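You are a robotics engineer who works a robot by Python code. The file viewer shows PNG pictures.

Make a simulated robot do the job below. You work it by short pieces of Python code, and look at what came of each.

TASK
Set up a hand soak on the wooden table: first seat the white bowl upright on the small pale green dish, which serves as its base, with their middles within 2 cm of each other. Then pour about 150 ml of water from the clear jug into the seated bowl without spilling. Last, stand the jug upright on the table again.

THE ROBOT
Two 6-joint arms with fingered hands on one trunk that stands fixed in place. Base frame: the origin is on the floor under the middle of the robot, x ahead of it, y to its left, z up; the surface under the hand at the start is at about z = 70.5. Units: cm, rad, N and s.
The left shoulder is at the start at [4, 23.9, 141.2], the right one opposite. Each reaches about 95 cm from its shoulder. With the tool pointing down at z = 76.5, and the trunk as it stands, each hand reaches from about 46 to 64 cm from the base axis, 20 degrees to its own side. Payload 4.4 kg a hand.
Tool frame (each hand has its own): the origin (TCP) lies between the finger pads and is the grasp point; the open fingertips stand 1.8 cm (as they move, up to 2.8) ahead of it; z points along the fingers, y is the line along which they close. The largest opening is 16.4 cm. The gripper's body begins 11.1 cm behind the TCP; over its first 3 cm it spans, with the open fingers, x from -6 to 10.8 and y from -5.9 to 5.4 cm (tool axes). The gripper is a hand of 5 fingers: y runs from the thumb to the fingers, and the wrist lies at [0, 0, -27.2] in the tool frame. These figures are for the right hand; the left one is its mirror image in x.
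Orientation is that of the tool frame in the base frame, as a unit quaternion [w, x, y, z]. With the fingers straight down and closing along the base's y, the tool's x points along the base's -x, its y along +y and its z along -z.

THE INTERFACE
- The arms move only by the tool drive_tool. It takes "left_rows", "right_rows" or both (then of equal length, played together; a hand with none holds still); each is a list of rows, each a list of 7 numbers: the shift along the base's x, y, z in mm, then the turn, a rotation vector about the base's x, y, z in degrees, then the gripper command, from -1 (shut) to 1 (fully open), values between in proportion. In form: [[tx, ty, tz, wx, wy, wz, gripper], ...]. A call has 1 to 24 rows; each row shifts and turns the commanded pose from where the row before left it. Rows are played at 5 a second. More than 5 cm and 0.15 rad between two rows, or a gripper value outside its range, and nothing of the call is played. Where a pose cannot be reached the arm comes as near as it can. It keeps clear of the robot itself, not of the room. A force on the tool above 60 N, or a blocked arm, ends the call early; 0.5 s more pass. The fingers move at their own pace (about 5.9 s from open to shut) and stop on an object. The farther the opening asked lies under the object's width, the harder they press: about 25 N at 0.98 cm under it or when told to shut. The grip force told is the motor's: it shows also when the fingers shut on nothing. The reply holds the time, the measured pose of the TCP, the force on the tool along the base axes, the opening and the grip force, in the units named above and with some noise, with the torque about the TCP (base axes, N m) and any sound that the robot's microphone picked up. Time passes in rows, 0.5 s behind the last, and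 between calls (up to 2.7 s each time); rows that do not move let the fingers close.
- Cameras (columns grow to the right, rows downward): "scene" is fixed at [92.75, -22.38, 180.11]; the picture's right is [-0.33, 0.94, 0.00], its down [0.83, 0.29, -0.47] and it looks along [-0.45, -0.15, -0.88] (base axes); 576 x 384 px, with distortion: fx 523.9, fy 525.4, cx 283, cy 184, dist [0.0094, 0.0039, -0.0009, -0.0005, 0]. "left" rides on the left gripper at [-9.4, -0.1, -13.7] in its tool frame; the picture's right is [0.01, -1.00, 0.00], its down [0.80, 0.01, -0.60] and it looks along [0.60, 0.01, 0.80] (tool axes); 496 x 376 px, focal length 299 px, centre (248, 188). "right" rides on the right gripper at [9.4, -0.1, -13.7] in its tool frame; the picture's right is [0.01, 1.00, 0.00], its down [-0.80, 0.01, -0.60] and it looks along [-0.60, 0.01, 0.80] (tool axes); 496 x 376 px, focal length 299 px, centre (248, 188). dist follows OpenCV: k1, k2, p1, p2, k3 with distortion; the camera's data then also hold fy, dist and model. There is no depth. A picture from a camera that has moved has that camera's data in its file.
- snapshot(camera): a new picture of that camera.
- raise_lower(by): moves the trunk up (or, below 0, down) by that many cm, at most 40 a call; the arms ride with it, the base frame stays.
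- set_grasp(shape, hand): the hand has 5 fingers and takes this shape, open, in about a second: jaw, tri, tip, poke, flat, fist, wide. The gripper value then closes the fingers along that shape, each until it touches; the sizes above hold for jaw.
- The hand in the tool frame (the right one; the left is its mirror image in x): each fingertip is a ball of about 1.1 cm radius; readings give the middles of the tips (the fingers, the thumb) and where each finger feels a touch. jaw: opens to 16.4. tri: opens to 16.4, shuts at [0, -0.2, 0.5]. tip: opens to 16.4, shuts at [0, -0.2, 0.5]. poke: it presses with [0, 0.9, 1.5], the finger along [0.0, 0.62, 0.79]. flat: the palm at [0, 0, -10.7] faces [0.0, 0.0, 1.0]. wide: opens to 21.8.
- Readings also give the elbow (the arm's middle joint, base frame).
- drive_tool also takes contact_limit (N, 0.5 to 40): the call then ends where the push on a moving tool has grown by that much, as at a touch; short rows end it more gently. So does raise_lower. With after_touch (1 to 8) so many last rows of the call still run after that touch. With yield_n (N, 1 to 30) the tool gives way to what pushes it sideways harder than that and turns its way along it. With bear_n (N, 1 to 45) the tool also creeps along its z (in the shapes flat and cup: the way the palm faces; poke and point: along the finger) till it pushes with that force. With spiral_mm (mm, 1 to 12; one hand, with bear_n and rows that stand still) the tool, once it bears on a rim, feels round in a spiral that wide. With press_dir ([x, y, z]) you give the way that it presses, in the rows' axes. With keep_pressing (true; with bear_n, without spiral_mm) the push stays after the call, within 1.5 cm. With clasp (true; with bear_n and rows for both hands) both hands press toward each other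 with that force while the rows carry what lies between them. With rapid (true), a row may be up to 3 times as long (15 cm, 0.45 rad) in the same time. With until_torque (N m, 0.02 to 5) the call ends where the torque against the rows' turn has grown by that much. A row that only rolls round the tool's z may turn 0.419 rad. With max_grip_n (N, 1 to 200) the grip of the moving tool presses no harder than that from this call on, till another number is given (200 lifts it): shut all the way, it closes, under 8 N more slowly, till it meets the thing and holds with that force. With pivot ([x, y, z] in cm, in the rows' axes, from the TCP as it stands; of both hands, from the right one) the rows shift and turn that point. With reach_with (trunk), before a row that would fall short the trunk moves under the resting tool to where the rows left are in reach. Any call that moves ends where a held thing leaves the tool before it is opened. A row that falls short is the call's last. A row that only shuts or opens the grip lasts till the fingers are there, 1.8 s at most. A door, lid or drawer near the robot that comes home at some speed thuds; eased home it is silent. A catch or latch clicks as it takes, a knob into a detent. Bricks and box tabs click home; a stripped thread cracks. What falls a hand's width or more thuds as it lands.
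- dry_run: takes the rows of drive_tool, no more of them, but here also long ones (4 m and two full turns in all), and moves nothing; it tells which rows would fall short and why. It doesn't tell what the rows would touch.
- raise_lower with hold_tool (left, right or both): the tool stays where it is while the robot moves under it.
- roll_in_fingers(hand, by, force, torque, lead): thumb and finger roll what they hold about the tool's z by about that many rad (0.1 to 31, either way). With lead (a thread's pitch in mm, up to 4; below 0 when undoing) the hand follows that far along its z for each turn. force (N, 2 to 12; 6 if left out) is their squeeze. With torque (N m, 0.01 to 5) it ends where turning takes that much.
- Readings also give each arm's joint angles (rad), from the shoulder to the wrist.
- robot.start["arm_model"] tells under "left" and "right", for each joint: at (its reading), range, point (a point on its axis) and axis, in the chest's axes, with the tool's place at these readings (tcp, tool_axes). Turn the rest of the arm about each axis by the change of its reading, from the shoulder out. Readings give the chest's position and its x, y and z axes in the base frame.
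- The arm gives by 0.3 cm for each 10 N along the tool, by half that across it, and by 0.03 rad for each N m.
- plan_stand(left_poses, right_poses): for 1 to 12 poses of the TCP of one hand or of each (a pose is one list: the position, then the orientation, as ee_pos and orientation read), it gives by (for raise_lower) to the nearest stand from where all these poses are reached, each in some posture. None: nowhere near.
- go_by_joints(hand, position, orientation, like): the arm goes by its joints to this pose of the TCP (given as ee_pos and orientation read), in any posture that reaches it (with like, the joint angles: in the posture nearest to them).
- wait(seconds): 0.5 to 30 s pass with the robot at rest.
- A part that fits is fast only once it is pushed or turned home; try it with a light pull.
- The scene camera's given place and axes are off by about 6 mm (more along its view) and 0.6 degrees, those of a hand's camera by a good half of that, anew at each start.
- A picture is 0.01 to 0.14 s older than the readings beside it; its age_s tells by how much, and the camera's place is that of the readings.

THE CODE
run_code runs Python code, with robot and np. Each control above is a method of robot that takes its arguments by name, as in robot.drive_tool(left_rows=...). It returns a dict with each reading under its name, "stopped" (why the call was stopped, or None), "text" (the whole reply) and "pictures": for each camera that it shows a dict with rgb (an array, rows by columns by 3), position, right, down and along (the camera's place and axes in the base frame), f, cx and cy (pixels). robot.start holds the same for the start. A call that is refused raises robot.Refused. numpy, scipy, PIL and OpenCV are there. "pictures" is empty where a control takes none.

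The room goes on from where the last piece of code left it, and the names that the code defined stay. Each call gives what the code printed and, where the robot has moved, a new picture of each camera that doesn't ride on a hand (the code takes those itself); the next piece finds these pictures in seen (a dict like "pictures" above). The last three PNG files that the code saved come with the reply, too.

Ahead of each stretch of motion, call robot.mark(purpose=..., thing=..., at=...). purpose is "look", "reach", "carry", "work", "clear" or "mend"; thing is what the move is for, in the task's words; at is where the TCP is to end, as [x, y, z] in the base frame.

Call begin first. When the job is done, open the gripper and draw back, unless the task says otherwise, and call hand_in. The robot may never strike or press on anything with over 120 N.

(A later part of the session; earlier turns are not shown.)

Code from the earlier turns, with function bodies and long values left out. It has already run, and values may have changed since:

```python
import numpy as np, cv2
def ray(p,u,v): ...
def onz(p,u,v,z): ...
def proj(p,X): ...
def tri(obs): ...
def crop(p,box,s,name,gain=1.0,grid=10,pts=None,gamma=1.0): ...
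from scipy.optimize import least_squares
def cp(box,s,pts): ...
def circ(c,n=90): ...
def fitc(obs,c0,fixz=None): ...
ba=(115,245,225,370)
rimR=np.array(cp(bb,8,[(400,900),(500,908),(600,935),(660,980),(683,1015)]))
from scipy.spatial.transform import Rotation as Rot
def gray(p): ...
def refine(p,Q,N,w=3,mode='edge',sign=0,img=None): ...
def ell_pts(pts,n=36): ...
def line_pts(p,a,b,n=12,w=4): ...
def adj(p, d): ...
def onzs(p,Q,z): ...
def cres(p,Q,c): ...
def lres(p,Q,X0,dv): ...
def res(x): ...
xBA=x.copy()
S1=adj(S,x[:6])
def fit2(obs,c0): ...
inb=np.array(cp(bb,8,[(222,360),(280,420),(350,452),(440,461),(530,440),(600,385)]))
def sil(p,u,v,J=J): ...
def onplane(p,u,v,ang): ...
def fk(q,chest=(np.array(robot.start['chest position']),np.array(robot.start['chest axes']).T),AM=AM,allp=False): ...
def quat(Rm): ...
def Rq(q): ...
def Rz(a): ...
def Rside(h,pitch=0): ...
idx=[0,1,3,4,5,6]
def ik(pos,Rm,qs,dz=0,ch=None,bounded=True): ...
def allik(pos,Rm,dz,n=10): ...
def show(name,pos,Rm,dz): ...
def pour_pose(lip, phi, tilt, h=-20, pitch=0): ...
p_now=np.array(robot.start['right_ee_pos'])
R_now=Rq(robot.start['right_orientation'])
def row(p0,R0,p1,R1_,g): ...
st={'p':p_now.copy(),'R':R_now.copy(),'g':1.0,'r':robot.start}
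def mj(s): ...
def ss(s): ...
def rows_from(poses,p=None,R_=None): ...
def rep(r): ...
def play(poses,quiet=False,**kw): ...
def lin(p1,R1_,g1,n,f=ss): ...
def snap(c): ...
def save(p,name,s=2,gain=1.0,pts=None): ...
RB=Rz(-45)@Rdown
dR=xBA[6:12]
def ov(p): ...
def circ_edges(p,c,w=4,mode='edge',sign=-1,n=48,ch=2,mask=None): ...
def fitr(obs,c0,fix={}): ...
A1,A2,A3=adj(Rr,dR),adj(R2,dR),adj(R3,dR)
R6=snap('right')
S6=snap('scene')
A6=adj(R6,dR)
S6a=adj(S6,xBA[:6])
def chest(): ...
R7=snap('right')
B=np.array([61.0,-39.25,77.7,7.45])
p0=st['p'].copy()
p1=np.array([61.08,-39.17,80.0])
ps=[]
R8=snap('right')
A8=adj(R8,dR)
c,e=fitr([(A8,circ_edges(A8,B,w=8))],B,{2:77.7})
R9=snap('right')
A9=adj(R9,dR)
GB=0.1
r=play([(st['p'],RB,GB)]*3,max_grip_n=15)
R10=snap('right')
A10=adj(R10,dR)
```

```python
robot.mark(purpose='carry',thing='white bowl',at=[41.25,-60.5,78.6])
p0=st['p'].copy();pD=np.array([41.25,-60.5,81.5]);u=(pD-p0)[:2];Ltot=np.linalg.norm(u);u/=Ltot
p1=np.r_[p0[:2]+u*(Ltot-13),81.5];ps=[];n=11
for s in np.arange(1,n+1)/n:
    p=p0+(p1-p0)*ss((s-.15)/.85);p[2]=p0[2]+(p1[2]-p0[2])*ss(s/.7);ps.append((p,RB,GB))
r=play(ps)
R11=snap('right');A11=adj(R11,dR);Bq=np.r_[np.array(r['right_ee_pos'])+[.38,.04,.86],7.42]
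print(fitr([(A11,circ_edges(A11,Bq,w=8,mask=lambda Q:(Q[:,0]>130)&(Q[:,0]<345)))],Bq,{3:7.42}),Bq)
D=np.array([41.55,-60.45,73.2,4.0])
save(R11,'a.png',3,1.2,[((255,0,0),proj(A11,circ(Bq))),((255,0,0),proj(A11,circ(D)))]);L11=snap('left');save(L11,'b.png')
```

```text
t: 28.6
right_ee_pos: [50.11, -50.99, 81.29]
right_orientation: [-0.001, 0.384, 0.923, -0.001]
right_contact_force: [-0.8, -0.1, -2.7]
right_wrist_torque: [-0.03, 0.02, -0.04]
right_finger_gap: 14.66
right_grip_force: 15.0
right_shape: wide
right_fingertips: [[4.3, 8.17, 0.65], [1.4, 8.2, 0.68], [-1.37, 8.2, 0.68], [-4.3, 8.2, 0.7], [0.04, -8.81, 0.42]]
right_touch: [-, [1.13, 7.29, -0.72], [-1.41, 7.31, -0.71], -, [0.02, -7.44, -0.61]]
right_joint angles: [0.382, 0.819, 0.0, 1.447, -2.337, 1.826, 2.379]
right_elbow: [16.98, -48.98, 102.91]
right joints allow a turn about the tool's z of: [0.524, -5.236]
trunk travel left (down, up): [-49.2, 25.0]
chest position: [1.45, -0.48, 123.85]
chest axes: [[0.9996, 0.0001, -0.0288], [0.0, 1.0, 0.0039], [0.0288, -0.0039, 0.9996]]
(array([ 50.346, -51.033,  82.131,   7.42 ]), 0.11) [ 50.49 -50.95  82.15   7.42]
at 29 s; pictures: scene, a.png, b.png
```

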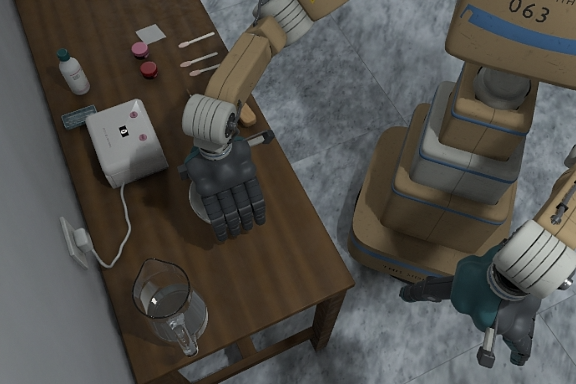

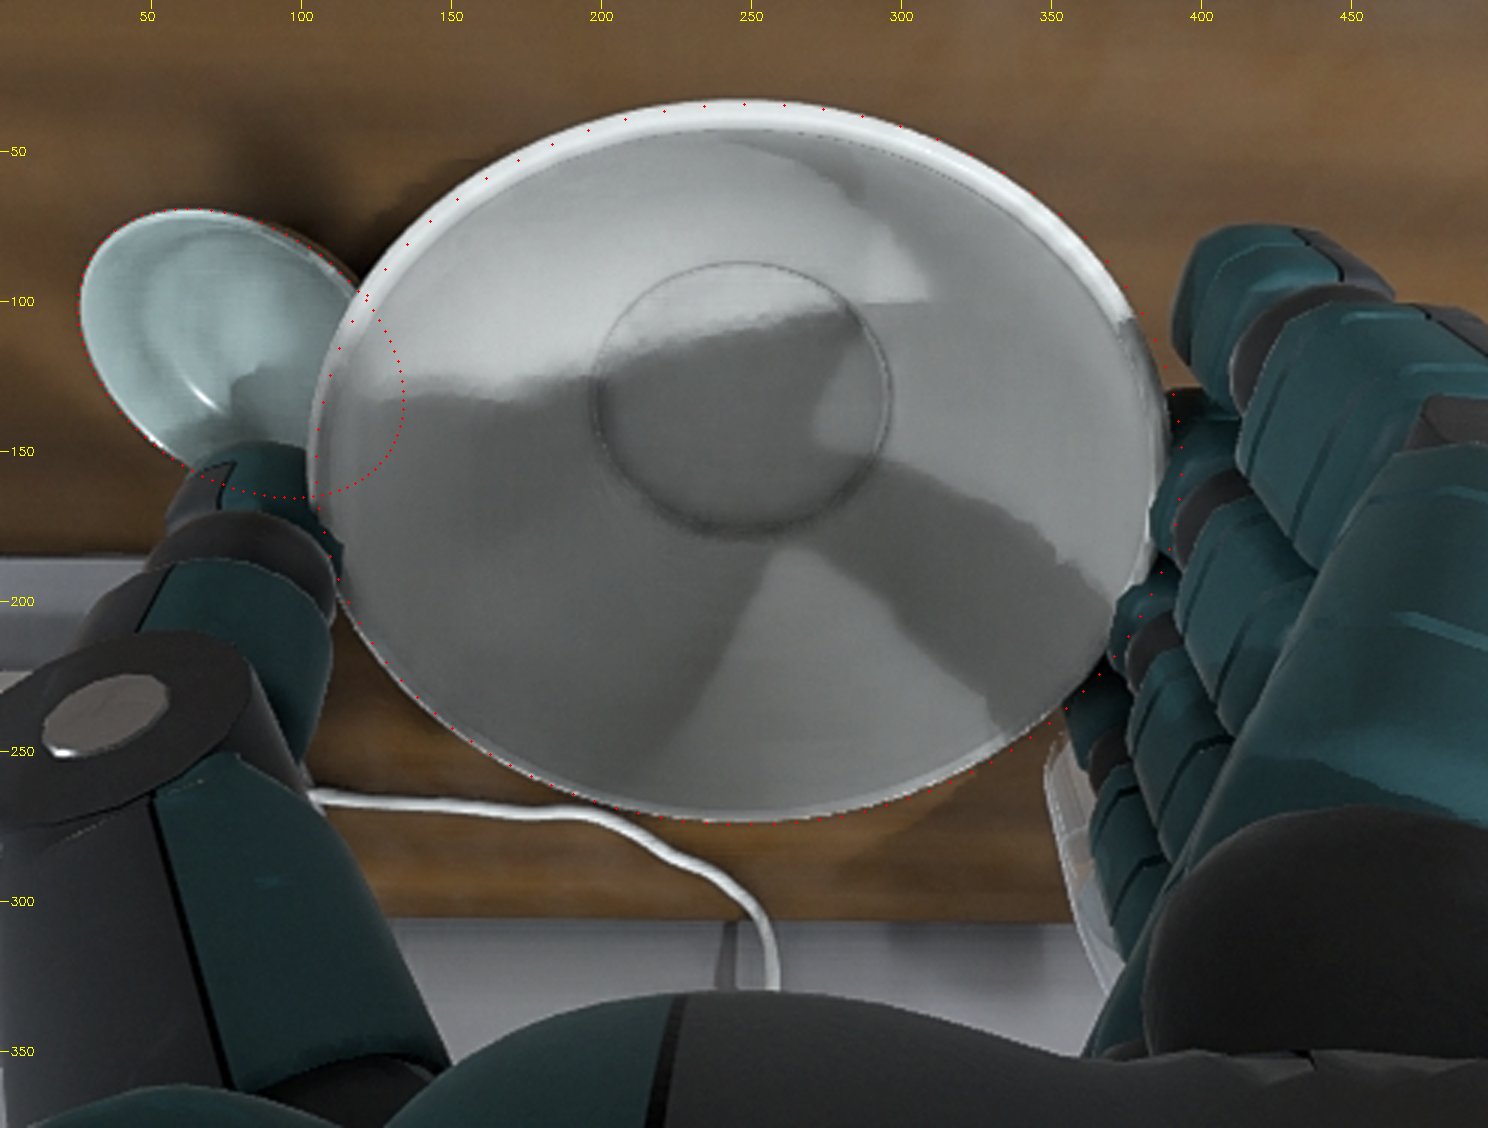

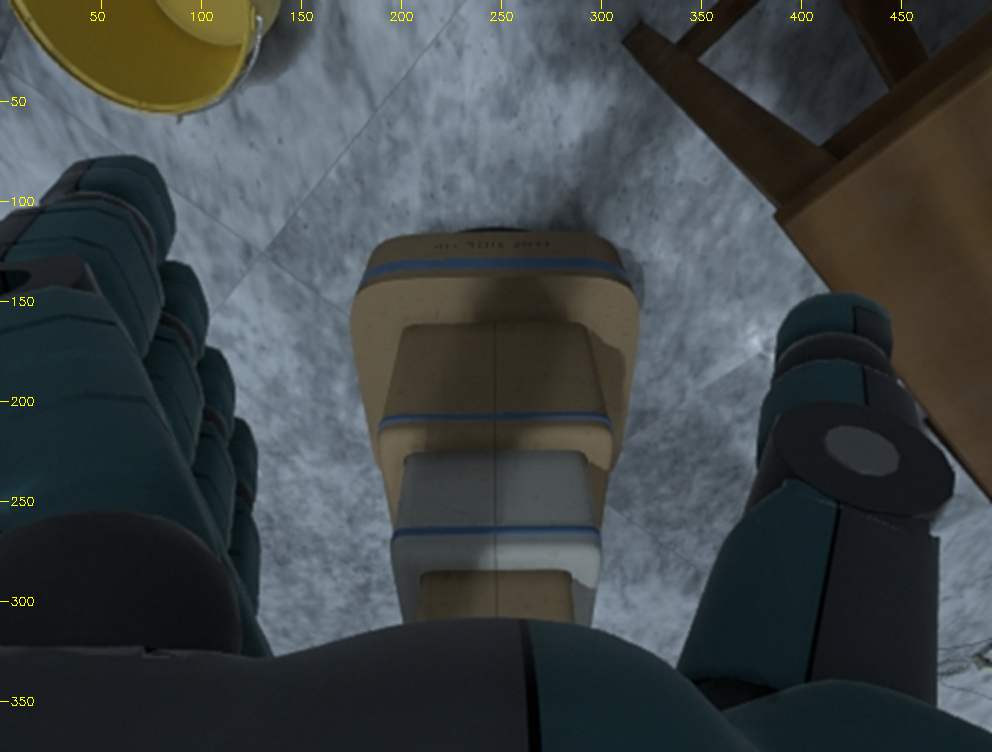

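```python
p0=st['p'].copy();p1=np.array([41.32,-60.42,80.2]);ps=[];n=8
for s in np.arange(1,n+1)/n:
    p=p0+(p1-p0)*ss(s);p[2]=p0[2]+(p1[2]-p0[2])*s**3;ps.append((p,RB,GB))
r=play(ps,quiet=True);print(r['right_ee_pos'],r['right_contact_force'])
err=p1[:2]-np.array(r['right_ee_pos'][:2]);xy=p1[:2]+np.clip(err,-.3,.3)*.7
if not r['stopped'] and r['right_contact_force'][2]<-1:
    r=play([(np.r_[xy,80.2-0.15*i],RB,GB) for i in range(1,19)],contact_limit=2.5)
R12=snap('right');A12=adj(R12,dR);Bq=np.r_[np.array(r['right_ee_pos'])+[.24,-.04,.85],7.42]
print(fitr([(A12,circ_edges(A12,Bq,w=8,mask=lambda Q:(Q[:,0]>130)&(Q[:,0]<345)))],Bq,{3:7.42}),Bq)
save(R12,'a.png',2,1.2,[((255,0,0),proj(A12,circ(Bq))),((255,0,0),proj(A12,circ(D)))])
```

```text
[41.36, -60.45, 80.2] [-0.4, 0.8, -3.4]
t: 33.1
right_ee_pos: [41.3, -60.34, 78.83]
right_orientation: [-0.001, 0.384, 0.923, -0.002]
right_contact_force: [-0.3, -0.1, -2.0]
right_wrist_torque: [0.0, 0.01, 0.02]
right_finger_gap: 14.66
right_grip_force: 14.9
right_shape: wide
right_fingertips: [[4.3, 8.17, 0.65], [1.4, 8.2, 0.68], [-1.37, 8.2, 0.68], [-4.3, 8.2, 0.7], [0.04, -8.81, 0.42]]
right_touch: [-, [1.1, 7.22, -0.59], [-1.39, 7.28, -0.71], -, [0.0, -7.5, -0.53]]
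right_joint angles: [0.108, 1.066, 0.0, 1.463, -2.086, 1.599, 2.295]
right_elbow: [8.21, -55.16, 107.38]
right joints allow a turn about the tool's z of: [0.698, -5.236]
trunk travel left (down, up): [-49.2, 25.0]
chest position: [1.39, -0.46, 123.83]
chest axes: [[0.9996, 0.0001, -0.028], [0.0, 1.0, 0.0044], [0.028, -0.0044, 0.9996]]
stopped in row 10 (right hand): the force on the tool changed by as much as was asked; the commanded pose now lies on the row's line, as far along as the tool got
(array([ 41.606, -60.392,  79.75 ,   7.42 ]), 0.14) [ 41.54 -60.38  79.68   7.42]
at 33 s; pictures: scene, a.png
```

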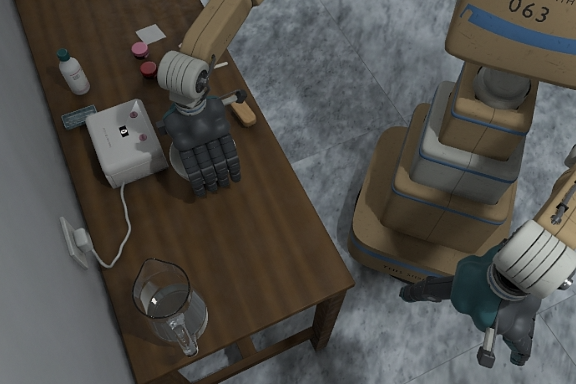

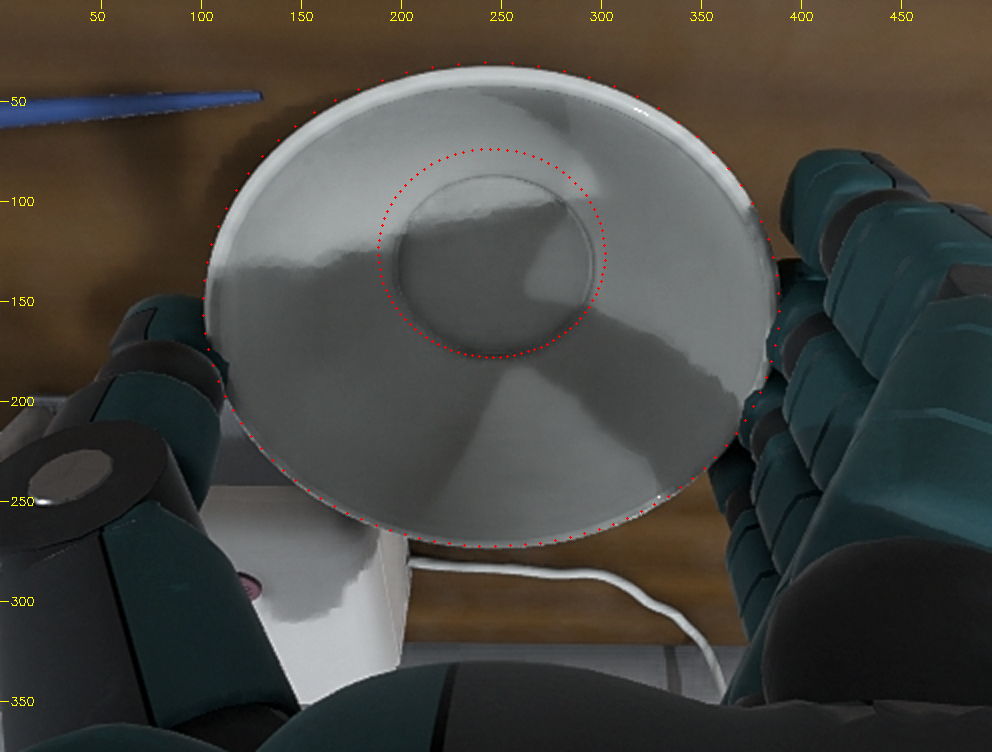

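```python
st['R']=RB
p0=st['p'].copy()
r=play([(p0-[0,0,.07],RB,GB),(p0-[0,0,.14],RB,GB)]+[(p0-[0,0,.14],RB,GB)]*3)
R12=snap('right');A12=adj(R12,dR);Bq=np.r_[np.array(r['right_ee_pos'])+[.24,-.04,.85],7.42]
print(fitr([(A12,circ_edges(A12,Bq,w=8,mask=lambda Q:(Q[:,0]>130)&(Q[:,0]<345)))],Bq,{3:7.42}),Bq)
```

```text
t: 34.2
right_ee_pos: [41.31, -60.36, 78.81]
right_orientation: [-0.001, 0.384, 0.923, -0.002]
right_contact_force: [-0.9, 1.4, 0.6]
right_mean force: [-0.57, 0.48, 0.85]
right_wrist_torque: [0.0, -0.02, -0.03]
right_finger_gap: 14.66
right_grip_force: 15.3
right_shape: wide
right_fingertips: [[4.3, 8.17, 0.65], [1.4, 8.2, 0.68], [-1.37, 8.2, 0.68], [-4.3, 8.2, 0.7], [0.04, -8.81, 0.42]]
right_touch: [-, [1.14, 7.34, -0.69], [-1.34, 7.32, -0.68], -, [-0.01, -7.47, -0.62]]
right_joint angles: [0.11, 1.066, 0.0, 1.459, -2.087, 1.597, 2.293]
right_elbow: [8.34, -55.06, 107.12]
right joints allow a turn about the tool's z of: [0.698, -5.236]
trunk travel left (down, up): [-49.2, 25.0]
chest position: [1.31, -0.42, 124.01]
chest axes: [[0.9996, 0.0001, -0.0277], [0.0, 1.0, 0.0041], [0.0277, -0.004, 0.9996]]
(array([ 41.615, -60.411,  79.717,   7.42 ]), 0.21) [ 41.55 -60.4   79.66   7.42]
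at 34 s; pictures: scene
```

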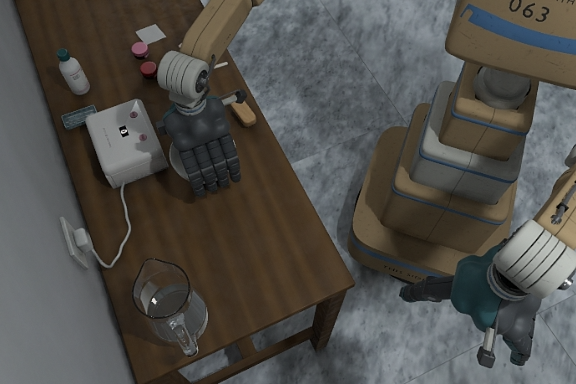

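```python
robot.mark(purpose='clear',thing='white bowl',at=[41.3,-60.4,87.0])
r=play([(st['p'],RB,0.72)]*1,quiet=True);print(r['right_finger_gap'],r.get('right_touch'),r['right_contact_force'])
if r['right_finger_gap']>17.5 and 'right_touch' not in r['text']:
    r=play(lin([41.3,-60.4,87.0],RB,0.72,6))
R13=snap('right');A13=adj(R13,dR);Bq=np.array([41.61,-60.41,79.72,7.42])
print(fitr([(A13,circ_edges(A13,Bq,w=8))],Bq,{3:7.42}))
save(R13,'a.png',3,1.2,[((255,0,0),proj(A13,circ(Bq))),((255,0,0),proj(A13,circ([41.61,-60.41,74.0,3.49])))])
```

```text
18.31 None [-0.2, 0.8, -0.3]
t: 38.6
right_ee_pos: [41.21, -60.4, 86.89]
right_orientation: [-0.001, 0.384, 0.923, -0.002]
right_contact_force: [-1.0, -0.2, 0.4]
right_wrist_torque: [-0.02, 0.0, -0.04]
right_finger_gap: 18.33
right_grip_force: 0.0
right_shape: wide
right_fingertips: [[4.21, 10.46, -0.04], [1.41, 10.5, -0.06], [-1.45, 10.52, 0.0], [-4.23, 10.54, 0.06], [-0.01, -10.74, -0.41]]
right_joint angles: [0.115, 1.244, 0.0, 1.555, -1.904, 1.653, 2.377]
right_elbow: [8.06, -57.74, 113.14]
right joints allow a turn about the tool's z of: [0.524, -5.236]
trunk travel left (down, up): [-49.2, 25.0]
chest position: [1.32, -0.45, 124.01]
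chest axes: [[0.9996, 0.0001, -0.0278], [0.0, 1.0, 0.0043], [0.0278, -0.0043, 0.9996]]
(array([ 41.581, -60.452,  79.8  ,   7.42 ]), 0.2)
at 39 s; pictures: scene, a.png
```

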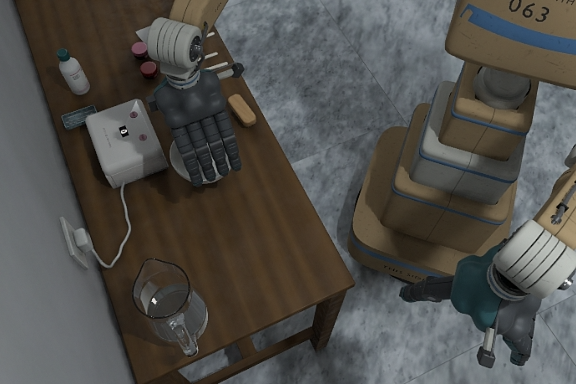

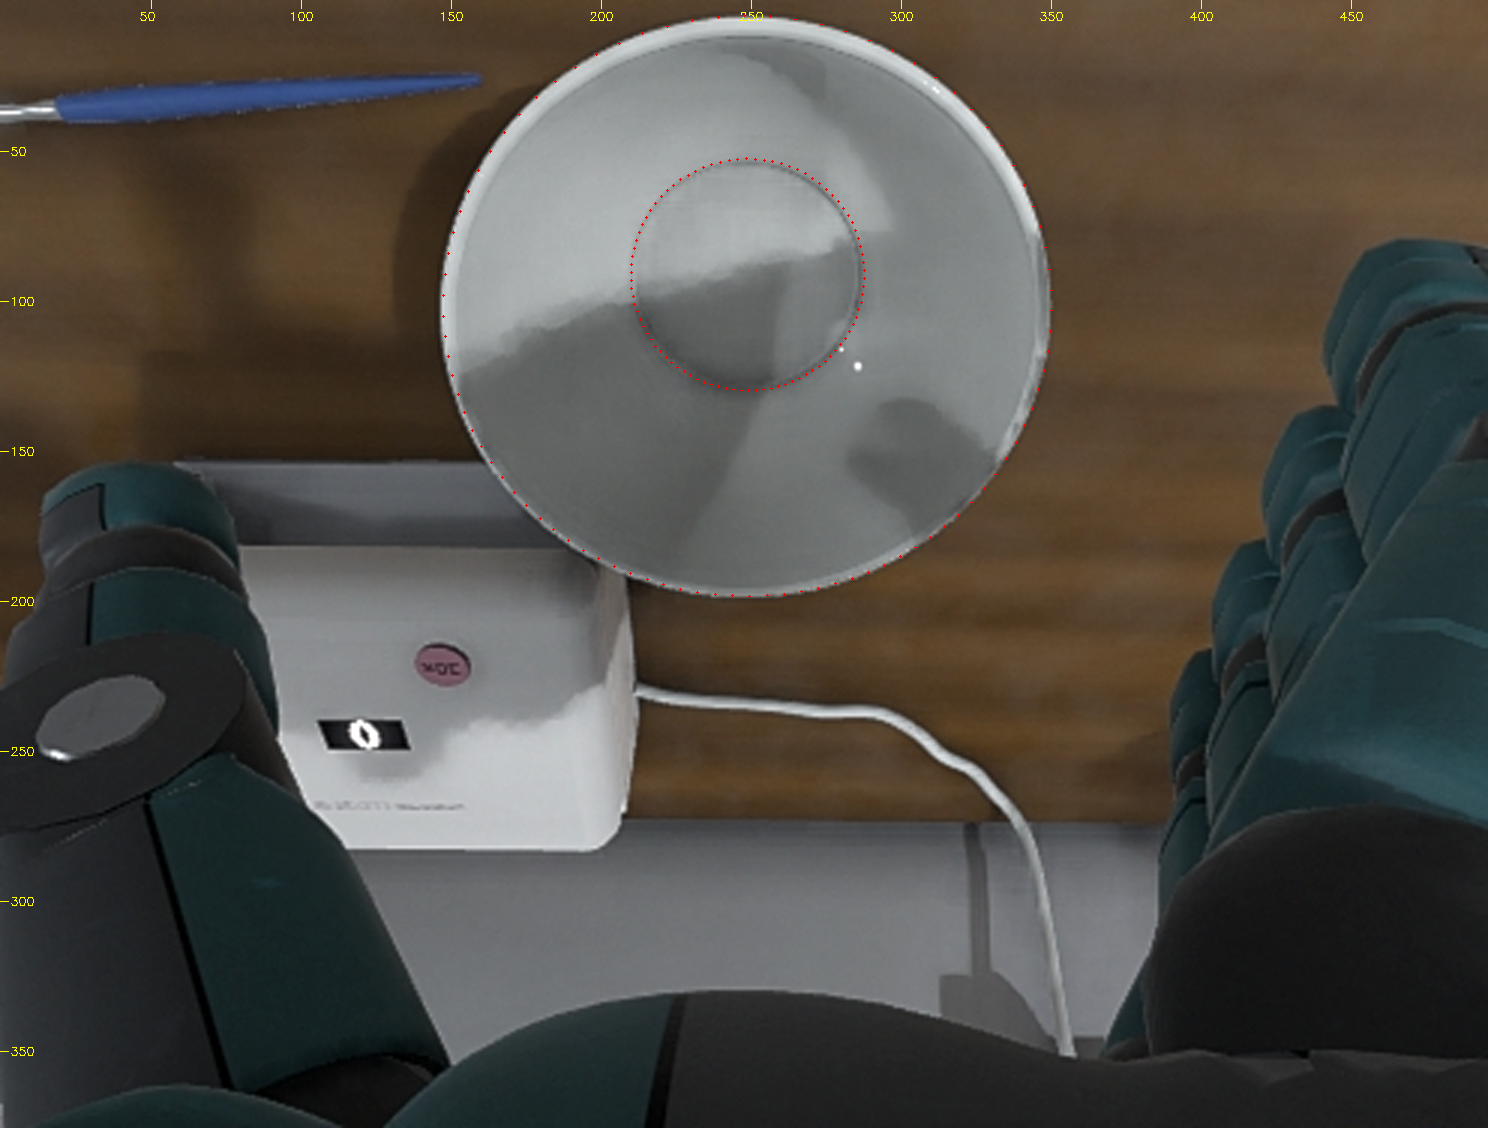

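```python
from scipy.optimize import minimize
J=np.array([75.78,-51.2]);b2=(260,150,405,315)
rim2=np.array(cp(b2,7,[(400,775),(500,766),(600,778),(690,825),(720,905),(690,985),(600,1060),(500,1087),(350,1087),(300,805)]))
cj2=fit2([(A2,rim2),(A1,rimR)],[75.7,-51.3,91.7,4.9]);print(cj2);J=cj2[0][:2]
print('L',[tuple(map(float,sil(A2,*q,J=J))) for q in cp(b2,7,[(85,230),(75,300),(71,400),(82,480),(112,580),(143,690),(168,780)])])
print('R',[tuple(map(float,sil(A2,*q,J=J))) for q in cp(b2,7,[(470,160),(520,250),(565,335),(598,480),(615,580),(640,690),(668,770)])])
def onplane(p,u,v,ang):
    o,d=ray(p,u,v);e=np.array([np.cos(ang),np.sin(ang)]);n=np.array([-e[1],e[0]])
    t=((J-o[:2])@n)/(d[:2]@n);X=o+t*d;return round(float((X[:2]-J)@e),1),round(float(X[2]),1)
print('in',[onplane(A2,*q,np.radians(48)) for q in cp(b2,7,[(640,455),(760,550),(860,660),(880,710),(830,770),(740,765)])])
X=onz(A2,*cp(b2,7,[(113,945)])[0],cj2[0][2]);d=X[:2]-J;print(np.linalg.norm(d),np.degrees(np.arctan2(d[1],d[0])))
inb2=np.array(cp(b2,7,[(120,330),(140,400),(200,450),(290,467),(400,440),(480,370),(508,290)]))
print('inner base',fit2([(A2,inb2),(A1,inb)],[75.7,-51.3,72,5.2]),fitr([(A2,inb2)],[75.7,-51.3,72,5.2],{0:J[0],1:J[1]}))
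w2=np.array(cp(b2,7,[(350,211),(480,240),(553,340),(500,480),(400,555),(280,570),(150,530),(87,400),(150,285),(250,230)]))
print('water',fitr([(A2,w2)],[75.7,-51.3,76,5.5],{0:J[0],1:J[1]}))
JC=np.array([75.6,-51.35]);BC=np.array([41.35,-60.5])
def hand_spheres(gap):
    yt=gap/2+1.0;Sx=[]
    for x in (4.3,1.4,-1.4,-4.3):
        for y,z,r_ in ((yt,.6,1.2),(yt+.1,-2,1.3),(yt*.55+4.2,-5,1.6),(yt*.3+4.3,-8,1.7)): Sx.append((x,y,z,r_))
    for y,z,r_ in ((yt+.4,.3,1.2),(yt+.4,-2,1.3),(yt*.55+4.2,-5,1.8),(yt*.3+4.3,-8,1.8)): Sx.append((0,-y,z,r_))
    for x in (-3.6,0,3.6):
        for y in (-3.1,3.1):
            for z in (-12.5,-16): Sx.append((x,y,z,3.0))
    Sx+=[(9.4,0,-13.7,2.2),(-7,0,-13.7,1.5),(0,0,-20,4.2),(0,0,-23.5,4.2),(0,0,-27.2,5.2)]
    return np.array(Sx)
def box_d(P_,c,h,ang):
    Q=(P_-c)@Rz(ang);d=np.abs(Q)-h;return np.linalg.norm(np.maximum(d,0),axis=1)+np.minimum(d.max(1),0)
def cyl_d(P_,c,r_,zt):
    d=np.stack([np.linalg.norm(P_[:,:2]-c,axis=1)-r_,P_[:,2]-zt],1);return np.linalg.norm(np.maximum(d,0),axis=1)+np.minimum(d.max(1),0)
e1=np.array([.7071,.7071,0]);e2=np.array([.7071,-.7071,0])
def obst(P_,jug=True):
    o={'table':box_d(P_,np.array([56,-19,40.5])-60*e1+24.7*e2,[60,24.7,30],45),'bowl':cyl_d(P_,BC,7.5,80.1),
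       'lamp':box_d(P_,np.array([43.7,-69.7,74.7])-10*e1+8*e2,[10,8,4.3],45),'brush':box_d(P_,np.array([23.3,-58.8,72]),[5,2.2,2],45),'wall':(144-(P_[:,0]-P_[:,1]))*.7071,
       'plug':np.linalg.norm(P_-[71,-70.5,85],axis=1)-6}
    if jug: o['jug']=cyl_d(P_,JC,6.0,91.9);o['handle']=box_d(P_,np.r_[JC,82]+Rz(48)@[8.5,0,0],[3.5,1.2,7.5],48)
    return o
def body(q,ch,gap):
    p,Rm,pts=fk(q,ch,allp=True);H=hand_spheres(gap)
    fa=np.linspace(pts[3],pts[5],6)[:-1]
    return np.vstack([p+H[:,:3]@Rm.T,fa]),np.r_[H[:,3],[6,5,4.5,4.5,4.5]],p,Rm
def Rjug(h,roll=5.5): return Rside(h)@Rot.from_euler('z',-roll,degrees=True).as_matrix()
print(Rjug(-12))
ch=chest();qn=np.array(st['r']['right_joint angles'])
for dz in (0,-6,-12):
  for back in (0,5,10):
    print(dz,back,ik(np.r_[JC,80.5]-back*Rjug(-12)[:,2],Rjug(-12),[.3,.3,0,1,1,.4,1],ch=(ch[0]+[0,0,dz],ch[1])))
```

```text
(array([ 75.651, -51.231,  91.812,   4.983]), np.float64(0.5093181450038452))
L [(68.6, 4.94), (71.7, 5.42), (75.7, 5.78), (78.6, 5.71), (81.9, 5.28), (85.1, 4.89), (87.5, 4.61)]
R [(69.8, 5.44), (74.0, 5.76), (77.5, 5.99), (82.1, 5.5), (84.8, 5.09), (87.6, 4.8), (89.5, 4.77)]
in [(7.2, 78.9), (8.9, 82.1), (9.9, 85.4), (9.8, 86.7), (8.3, 88.2), (6.6, 88.0)]
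6.057083645177426 -134.161055518571
inner base (array([ 76.399, -51.176,  73.054,   4.959]), np.float64(0.4948175637179973)) (array([ 75.651, -51.231,  74.119,   4.506]), 0.67)
water (array([ 75.651, -51.231,  76.722,   5.596]), 0.44)
[[ 0.02  -0.207  0.978]
 [ 0.094 -0.974 -0.208]
 [ 0.995  0.096  0.   ]]
0 0 (array([0.431, 0.427, 0.   , 0.724, 0.405, 0.383, 1.517]), np.float64(1.9957192115892062e-14))
0 5 (array([0.24 , 0.424, 0.   , 1.022, 0.618, 0.297, 1.304]), np.float64(3.115012532194533e-14))
0 10 (array([0.086, 0.418, 0.   , 1.231, 0.798, 0.267, 1.12 ]), np.float64(2.859951760050374e-14))
-6 0 (array([0.343, 0.477, 0.   , 1.039, 0.864, 0.181, 1.09 ]), np.float64(5.848539078212504e-14))
-6 5 (array([0.185, 0.479, 0.   , 1.269, 1.317, 0.169, 0.645]), np.float64(3.474395023058688e-14))
-6 10 (array([0.042, 0.479, 0.   , 1.453, 1.579, 0.188, 0.384]), np.float64(3.469477439946032e-14))
-12 0 (array([ 0.311,  0.536,  0.   ,  1.25 ,  2.083,  0.139, -0.084]), np.float64(3.343482324445601e-14))
-12 5 (array([ 0.164,  0.548,  0.   ,  1.457,  2.298,  0.202, -0.282]), np.float64(5.753597705945506e-14))
-12 10 (array([ 0.026,  0.558,  0.   ,  1.63 ,  2.337,  0.254, -0.311]), np.float64(2.282309325534797e-14))
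at 39 s; pictures: none, as the robot has not moved
```

```python
HJ=-13;RJ=Rjug(HJ);ZG=80.7
pJ=np.r_[JC,ZG]+RJ[:,1]*0.15
pPre=pJ-9*RJ[:,2]+[0,0,.3]
qPre,_=ik(pPre,RJ,[.1,.4,0,1.2,.8,.27,1.1],ch=ch)
def bez(v,s):
    c1=qn+(qPre-qn)/3;c2=qn+2*(qPre-qn)/3;c1[idx]+=v[:6];c2[idx]+=v[6:];s=np.array(s)[:,None]
    return (1-s)**3*qn+3*(1-s)**2*s*c1+3*(1-s)*s*s*c2+s**3*qPre
def evalp(Qs,gap=18):
    Ps=[];Rs=[];cl=[]
    for q in Qs:
        P_,rad,p,Rm=body(q,ch,gap);o=obst(P_);Ps.append(p);Rs.append(Rm);cl.append({k:(v-rad).min() for k,v in o.items()})
    return np.array(Ps),Rs,cl
def cost(v):
    s=np.linspace(0,1,15);Qs=bez(v,s);Ps,Rs,cl=evalp(Qs)
    dp=np.diff(Ps,axis=0);Rr_=Rot.from_matrix(Rs);dr=(Rr_[1:]*Rr_[:-1].inv()).as_rotvec()
    W=Ps-27.2*np.array(Rs)[:,:,2]
    c=np.array([list(d.values()) for d in cl])[1:-1]
    return np.r_[dp.ravel(),12*dr.ravel(),.4*np.diff(W,axis=0).ravel(),3*np.diff(Qs,axis=0).ravel(),3*np.maximum(0,5-c).ravel(),60*np.maximum(0,.27-Qs[:,5]),100*np.maximum(0,Qs[:,5]-1.9),100*np.maximum(0,Qs[:,6]-2.85),100*np.maximum(0,Qs[:,3]-2.3)]
o=least_squares(cost,np.zeros(12),max_nfev=25);vopt=o.x
n=24;u_=np.arange(0,n+1)/n
dense=np.linspace(0,1,201);Qd=bez(vopt,dense);Fd=[fk(q,ch) for q in Qd]
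Pd=np.array([f[0] for f in Fd]);Rd=Rot.from_matrix([f[1] for f in Fd])
met=np.sqrt((np.linalg.norm(np.diff(Pd,axis=0),axis=1)/5)**2+((Rd[1:]*Rd[:-1].inv()).magnitude()/.15)**2+(np.abs(np.diff(Qd,axis=0)).max(1)/.3)**2)
cum=np.r_[0,np.cumsum(met)]
def trap(u,a=.18):
    u=np.clip(u,0,1);return np.where(u<a,u*u/(2*a),np.where(u>1-a,1-a-(1-u)**2/(2*a),u-a/2))/(1-a)
sT=np.interp(trap(u_)*cum[-1],cum,dense);Qs=bez(vopt,sT);Ps,Rs,cl=evalp(Qs)
for q,p,Rm,c in zip(Qs,Ps,Rs,cl): k=min(c,key=c.get);print(q.round(2),p.round(1),Rm[:,2].round(2),k,round(c[k],1))
Rs=[Rot.from_matrix(R_).as_matrix() for R_ in Rs]
psT=[(p,R_,0.6) for p,R_ in zip(Ps[1:],Rs[1:])]
rw=np.array(rows_from(psT));print(np.linalg.norm(rw[:,:3],axis=1).max(),np.radians(np.linalg.norm(rw[:,3:6],axis=1)).max(),np.linalg.norm(rw[:,:3],axis=1).sum(),np.linalg.norm(rw[:,3:6],axis=1).sum())
print(robot.dry_run(right_rows=rw.tolist())['text'])
```

```text
[ 0.12  1.24  0.    1.56 -1.9   1.65  2.38] [ 41.2 -60.4  86.9] [ 0.   -0.01 -1.  ] bowl 5.5
[ 0.1   1.26  0.    1.55 -1.88  1.63  2.38] [ 41.3 -60.5  87. ] [ 0.01  0.   -1.  ] bowl 5.7
[ 0.08  1.29  0.    1.55 -1.82  1.57  2.4 ] [ 41.4 -60.6  87.4] [ 0.04  0.03 -1.  ] bowl 5.8
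[ 0.03  1.35  0.    1.55 -1.72  1.47  2.43] [ 41.9 -60.5  88. ] [ 0.1   0.07 -0.99] bowl 5.6
[-0.03  1.41  0.    1.55 -1.59  1.35  2.46] [ 42.8 -59.9  88.9] [ 0.18  0.13 -0.98] bowl 5.2
[-0.09  1.47  0.    1.56 -1.44  1.2   2.49] [ 44.1 -58.9  90. ] [ 0.27  0.2  -0.94] bowl 5.0
[-0.14  1.51  0.    1.56 -1.3   1.07  2.51] [ 45.7 -57.6  91.1] [ 0.36  0.26 -0.9 ] bowl 4.9
[-0.19  1.52  0.    1.57 -1.17  0.95  2.51] [ 47.3 -56.2  92. ] [ 0.45  0.32 -0.84] bowl 4.9
[-0.22  1.52  0.    1.58 -1.05  0.83  2.5 ] [ 48.8 -54.9  92.8] [ 0.53  0.37 -0.76] bowl 4.8
[-0.25  1.5   0.    1.59 -0.93  0.73  2.48] [ 50.3 -53.7  93.5] [ 0.62  0.4  -0.68] bowl 4.8
[-0.27  1.45  0.    1.61 -0.81  0.63  2.44] [ 51.7 -52.8  94. ] [ 0.7   0.42 -0.58] bowl 5.1
[-0.27  1.38  0.    1.62 -0.7   0.54  2.38] [ 52.9 -51.9  94.3] [ 0.77  0.43 -0.48] bowl 6.6
[-0.27  1.3   0.    1.63 -0.59  0.47  2.3 ] [ 54.  -51.2  94.5] [ 0.83  0.41 -0.37] bowl 7.6
[-0.26  1.19  0.    1.63 -0.47  0.41  2.21] [ 55.1 -50.4  94.4] [ 0.89  0.38 -0.25] bowl 8.6
[-0.23  1.07  0.    1.63 -0.36  0.36  2.1 ] [ 56.3 -49.5  94.2] [ 0.93  0.34 -0.14] bowl 8.3
[-0.19  0.94  0.    1.62 -0.23  0.33  1.98] [ 57.6 -48.5  93.9] [ 0.96  0.28 -0.04] bowl 6.7
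[-0.15  0.81  0.    1.6  -0.1   0.3   1.84] [ 59.1 -47.4  93.3] [0.98 0.21 0.04] bowl 5.3
[-0.1   0.69  0.    1.57  0.05  0.28  1.69] [ 60.8 -46.4  92.5] [0.99 0.14 0.11] bowl 4.7
[-0.05  0.58  0.    1.51  0.21  0.28  1.53] [ 62.6 -45.8  91.2] [0.99 0.05 0.14] bowl 4.8
[0.   0.5  0.   1.45 0.39 0.27 1.37] [ 64.3 -45.7  89.2] [ 0.99 -0.03  0.14] bowl 4.4
[0.05 0.45 0.   1.37 0.57 0.27 1.24] [ 65.7 -46.3  86.6] [ 0.99 -0.1   0.11] jug 4.4
[0.08 0.42 0.   1.3  0.71 0.27 1.14] [ 66.4 -47.4  84.2] [ 0.98 -0.16  0.07] table 4.4
[0.1  0.42 0.   1.26 0.81 0.26 1.07] [ 66.7 -48.5  82.4] [ 0.98 -0.2   0.03] table 3.1
[0.11 0.42 0.   1.23 0.87 0.26 1.04] [ 66.8 -49.2  81.4] [ 0.98 -0.22  0.01] table 2.3
[0.11 0.41 0.   1.22 0.89 0.26 1.03] [ 66.8 -49.5  81. ] [ 0.97 -0.22  0.  ] table 2.0
29.707119807645533 0.15945775352195926 411.8030463396073 161.27758281232693
every row is in reach
right fingertips at the last pose, as now bent (base frame): [[64.5, -59.3, 86.3], [64.5, -59.5, 83.4], [64.4, -59.8, 80.6], [64.3, -60.1, 77.8], [68.7, -38.9, 80.0]]
at 39 s; pictures: scene
```

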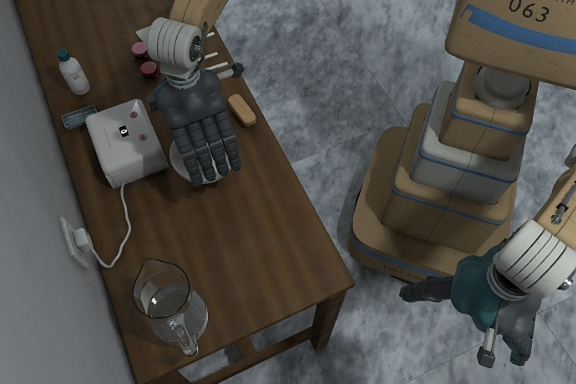

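```python
def intool(p,pos,Rm):
    q=dict(p);q['position']=Rm.T@(p['position']-pos)
    for k in('right','down','along'): q[k]=Rm.T@p[k]
    return q
Ta=intool(S1,p_now,R_now);Tb=intool(S1,np.array([52,-41.9,101.21]),RB);Tc=intool(S1,np.array([52.21,-41.88,76.68]),RB);Td=intool(S1,np.array([41.21,-60.4,86.89]),RB)
print(tri([(Ta,210,75),(Tb,211,133),(Tc,225,207),(Td,153,103)]))
print([onz(Tb,205,128,z) for z in (-12,-14,-16)])
met=np.sqrt((np.linalg.norm(np.diff(Pd,axis=0),axis=1)/6)**2+((Rd[1:]*Rd[:-1].inv()).magnitude()/.15)**2+(np.abs(np.diff(Qd,axis=0)).max(1)/.5)**2)
cum=np.r_[0,np.cumsum(met)]
sT=np.interp(trap(u_,.13)*cum[-1],cum,dense);Qs=bez(vopt,sT);Ps,Rs,cl=evalp(Qs)
psT=[(p,Rot.from_matrix(R_).as_matrix(),0.6) for p,R_ in zip(Ps[1:],Rs[1:])]
rw=np.array(rows_from(psT));print(np.linalg.norm(rw[:,:3],axis=1).max(),np.radians(np.linalg.norm(rw[:,3:6],axis=1)).max())
print(robot.dry_run(right_rows=rw.tolist())['text'])
```

```text
(array([ -6.902,  -0.126, -14.41 ]), [np.float64(0.25660938470767314), np.float64(0.302221941898274), np.float64(0.1874855115718103), np.float64(0.12797653000893733)])
[array([ -6.946,  -3.302, -12.   ]), array([ -7.194,  -1.939, -14.   ]), array([ -7.442,  -0.576, -16.   ])]
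31.76851792707569 0.14438019503884394
every row is in reach
right fingertips at the last pose, as now bent (base frame): [[64.5, -59.3, 86.3], [64.5, -59.6, 83.4], [64.4, -59.8, 80.6], [64.3, -60.1, 77.7], [68.7, -38.9, 80.0]]
at 39 s; pictures: scene
```

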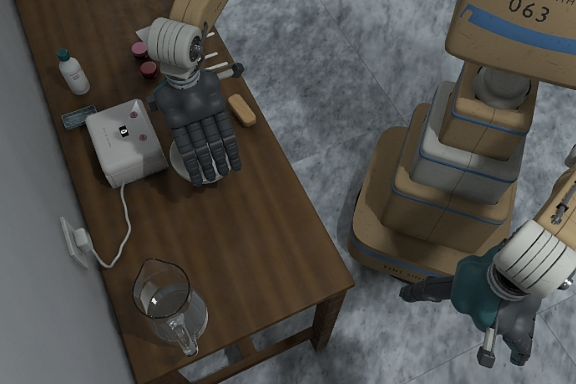

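```python
robot.mark(purpose='reach',thing='clear jug',at=[float(v) for v in pJ])
r=play(psT,max_grip_n=200)
R14=snap('right');S14=snap('scene');L14=snap('left')
dR2=dR.copy();dR2[0]=0.0
A14=adj(R14,dR2);S14a=adj(S14,xBA[:6])
JP=np.array([(70.5,5.4),(71.7,5.55),(74.5,5.82),(76,5.88),(77.5,5.87),(80,5.65),(82.3,5.37),(85,5.02),(87.6,4.73),(89.5,4.7),(91.7,4.95)])
def rj(z): return np.interp(z,JP[:,0],JP[:,1])
save(R14,'a.png',3,1.3,[((255,0,0),proj(A14,circ([*JC,z,r_]))) for z,r_ in ((70.5,5.4),(76.6,5.6))]);save(L14,'b.png')
crop(S14,(120,100,330,370),4,'c.png',1.3,pts=[((255,0,0),proj(S14a,circ(c,40))) for c in ([*BC,79.8,7.42],[*JC,91.7,4.95])])
```

```text
t: 44.5
right_ee_pos: [66.83, -49.41, 81.07]
right_orientation: [0.109, 0.706, -0.046, 0.699]
right_contact_force: [-0.5, 0.0, -0.4]
right_wrist_torque: [-0.03, 0.01, 0.03]
right_finger_gap: 17.45
right_grip_force: 0.1
right_shape: wide
right_fingertips: [[4.2, 9.8, 0.34], [1.33, 9.75, 0.36], [-1.42, 9.87, 0.32], [-4.34, 9.8, 0.35], [0.0, -10.08, 0.08]]
right_joint angles: [0.11, 0.421, 0.0, 1.216, 0.836, 0.269, 1.089]
right_elbow: [9.06, -38.48, 92.26]
right joints allow a turn about the tool's z of: [1.92, -4.014]
trunk travel left (down, up): [-49.2, 25.0]
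chest position: [1.36, -0.42, 123.98]
chest axes: [[0.9996, 0.0001, -0.0282], [0.0, 1.0, 0.0029], [0.0282, -0.0029, 0.9996]]
at 45 s; pictures: scene, a.png, b.png, c.png
```

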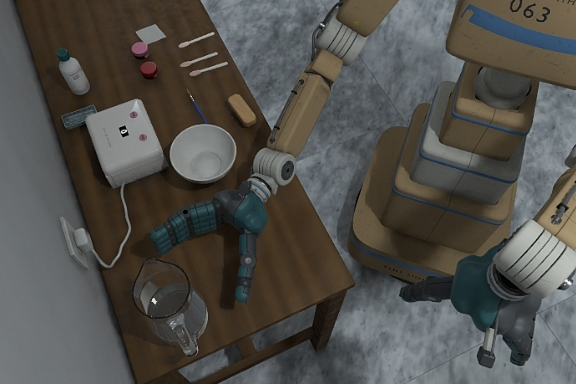

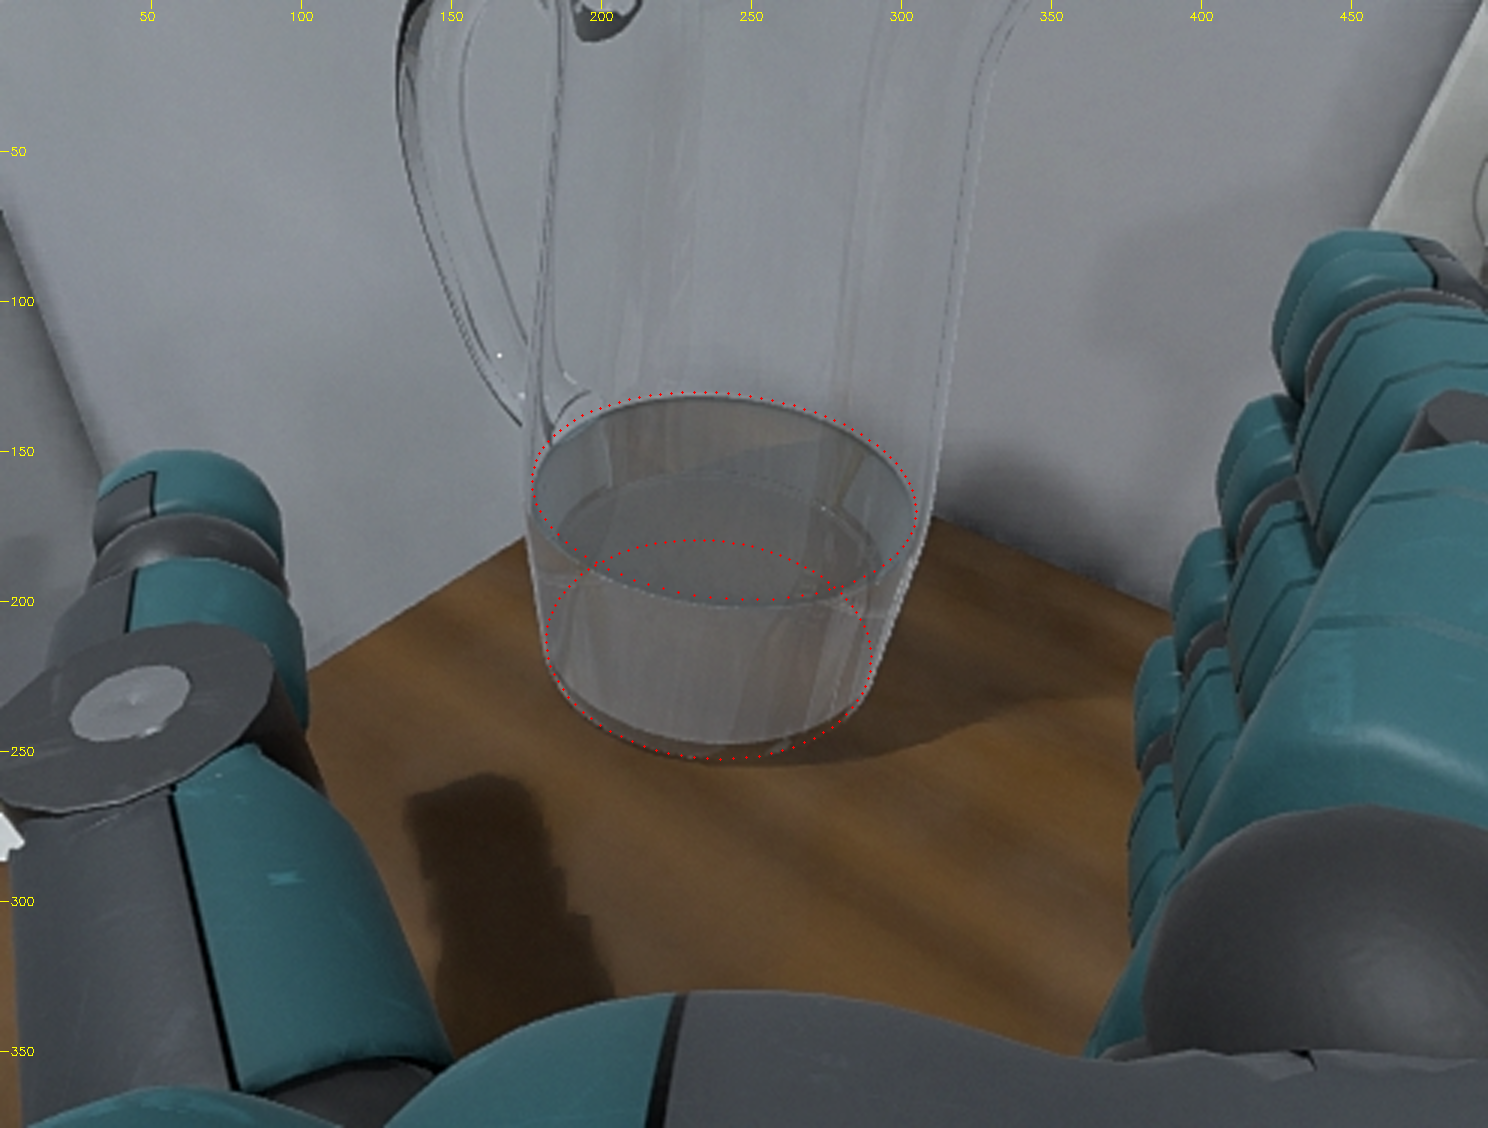

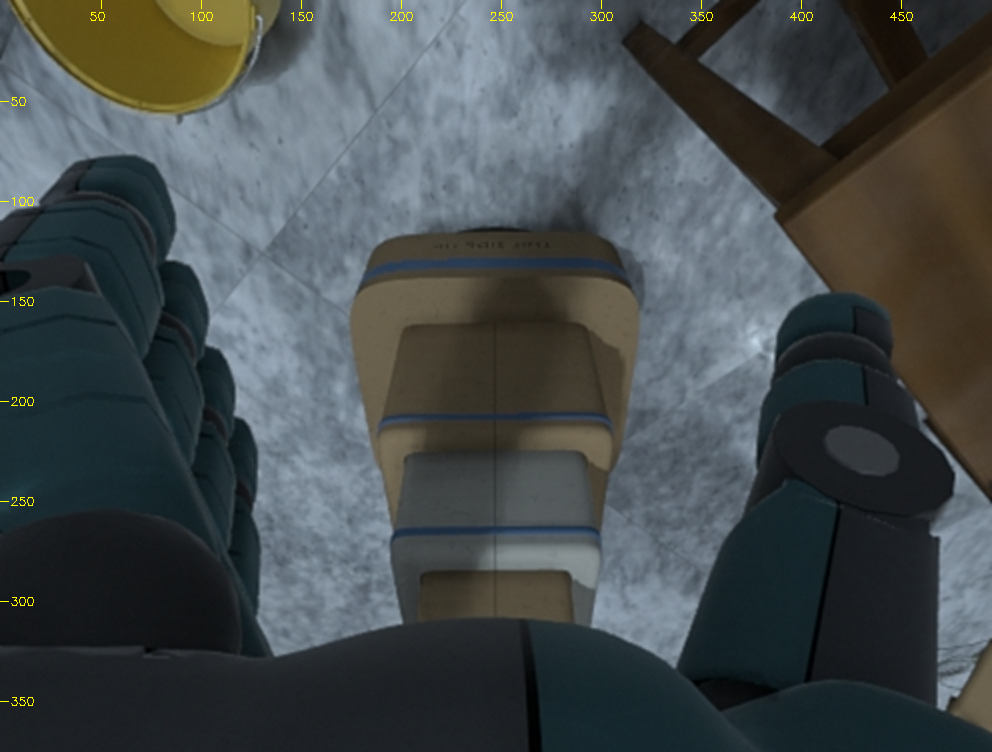

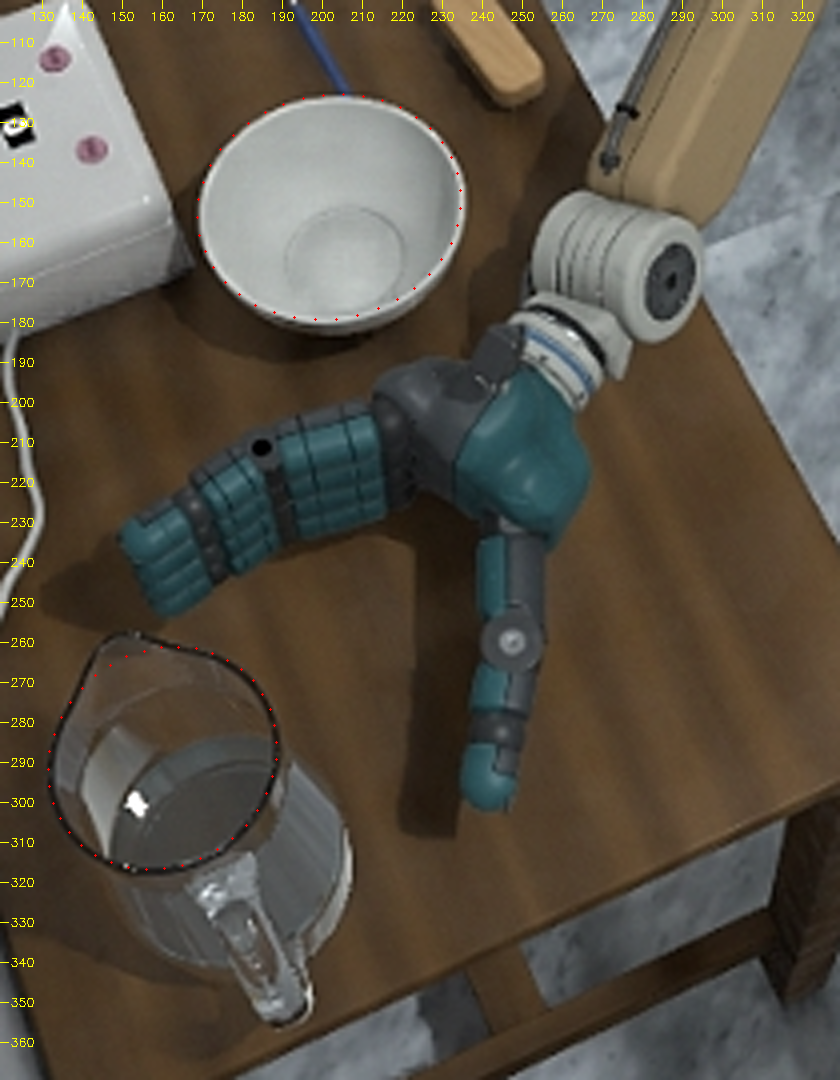

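```python
st['R']=Rq(st['r']['right_orientation']);st['p']=np.array(st['r']['right_ee_pos'])
pG=pJ+0.2*RJ[:,2]
r=play(lin(pG,RJ,0.6,8))
R15=snap('right');S15=snap('scene');A15=adj(R15,dR2)
save(R15,'a.png',3,1.3,[((255,0,0),proj(A15,circ([*JC,z,r_]))) for z,r_ in ((70.5,5.4),(76.45,5.6))])
crop(S15,(100,200,270,370),6,'b.png',1.5)
def refr_depth(p,u,v,rin=5.15):
    o,d=ray(p,u,v);X=o+d*(76.45-o[2])/d[2];out=[]
    for n_ in (1,1.33):
        h=d[:2]/n_;dz=np.sqrt(1-h@h);w=X[:2]-JC;a=h@h;b=2*w@h;c=w@w-rin**2;t=(-b+np.sqrt(b*b-4*a*c))/(2*a);out.append(round(76.45-t*dz,2))
    return out
print(refr_depth(A14,236,157),refr_depth(A2,301,216.3),refr_depth(A1,249.5,262.2),refr_depth(S1,*cp(ba,8,[(400,405)])[0]))
```

```text
t: 47.3
right_ee_pos: [75.79, -51.71, 80.56]
right_orientation: [0.117, 0.706, -0.044, 0.697]
right_contact_force: [0.4, 0.0, 0.0]
right_wrist_torque: [0.05, -0.02, 0.04]
right_finger_gap: 17.45
right_grip_force: 0.1
right_shape: wide
right_fingertips: [[4.2, 9.8, 0.34], [1.33, 9.75, 0.36], [-1.42, 9.87, 0.32], [-4.34, 9.8, 0.35], [0.0, -10.08, 0.08]]
right_joint angles: [0.431, 0.424, 0.0, 0.726, 0.468, 0.387, 1.45]
right_elbow: [20.5, -37.49, 95.96]
right joints allow a turn about the tool's z of: [1.571, -4.363]
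trunk travel left (down, up): [-49.2, 25.0]
chest position: [1.51, -0.38, 123.94]
chest axes: [[0.9996, 0.0001, -0.029], [0.0, 1.0, 0.003], [0.029, -0.003, 0.9996]]
[np.float64(73.68), np.float64(70.99)] [np.float64(73.31), np.float64(71.53)] [np.float64(73.64), np.float64(71.66)] [np.float64(73.47), np.float64(72.38)]
at 47 s; pictures: scene, a.png, b.png
```

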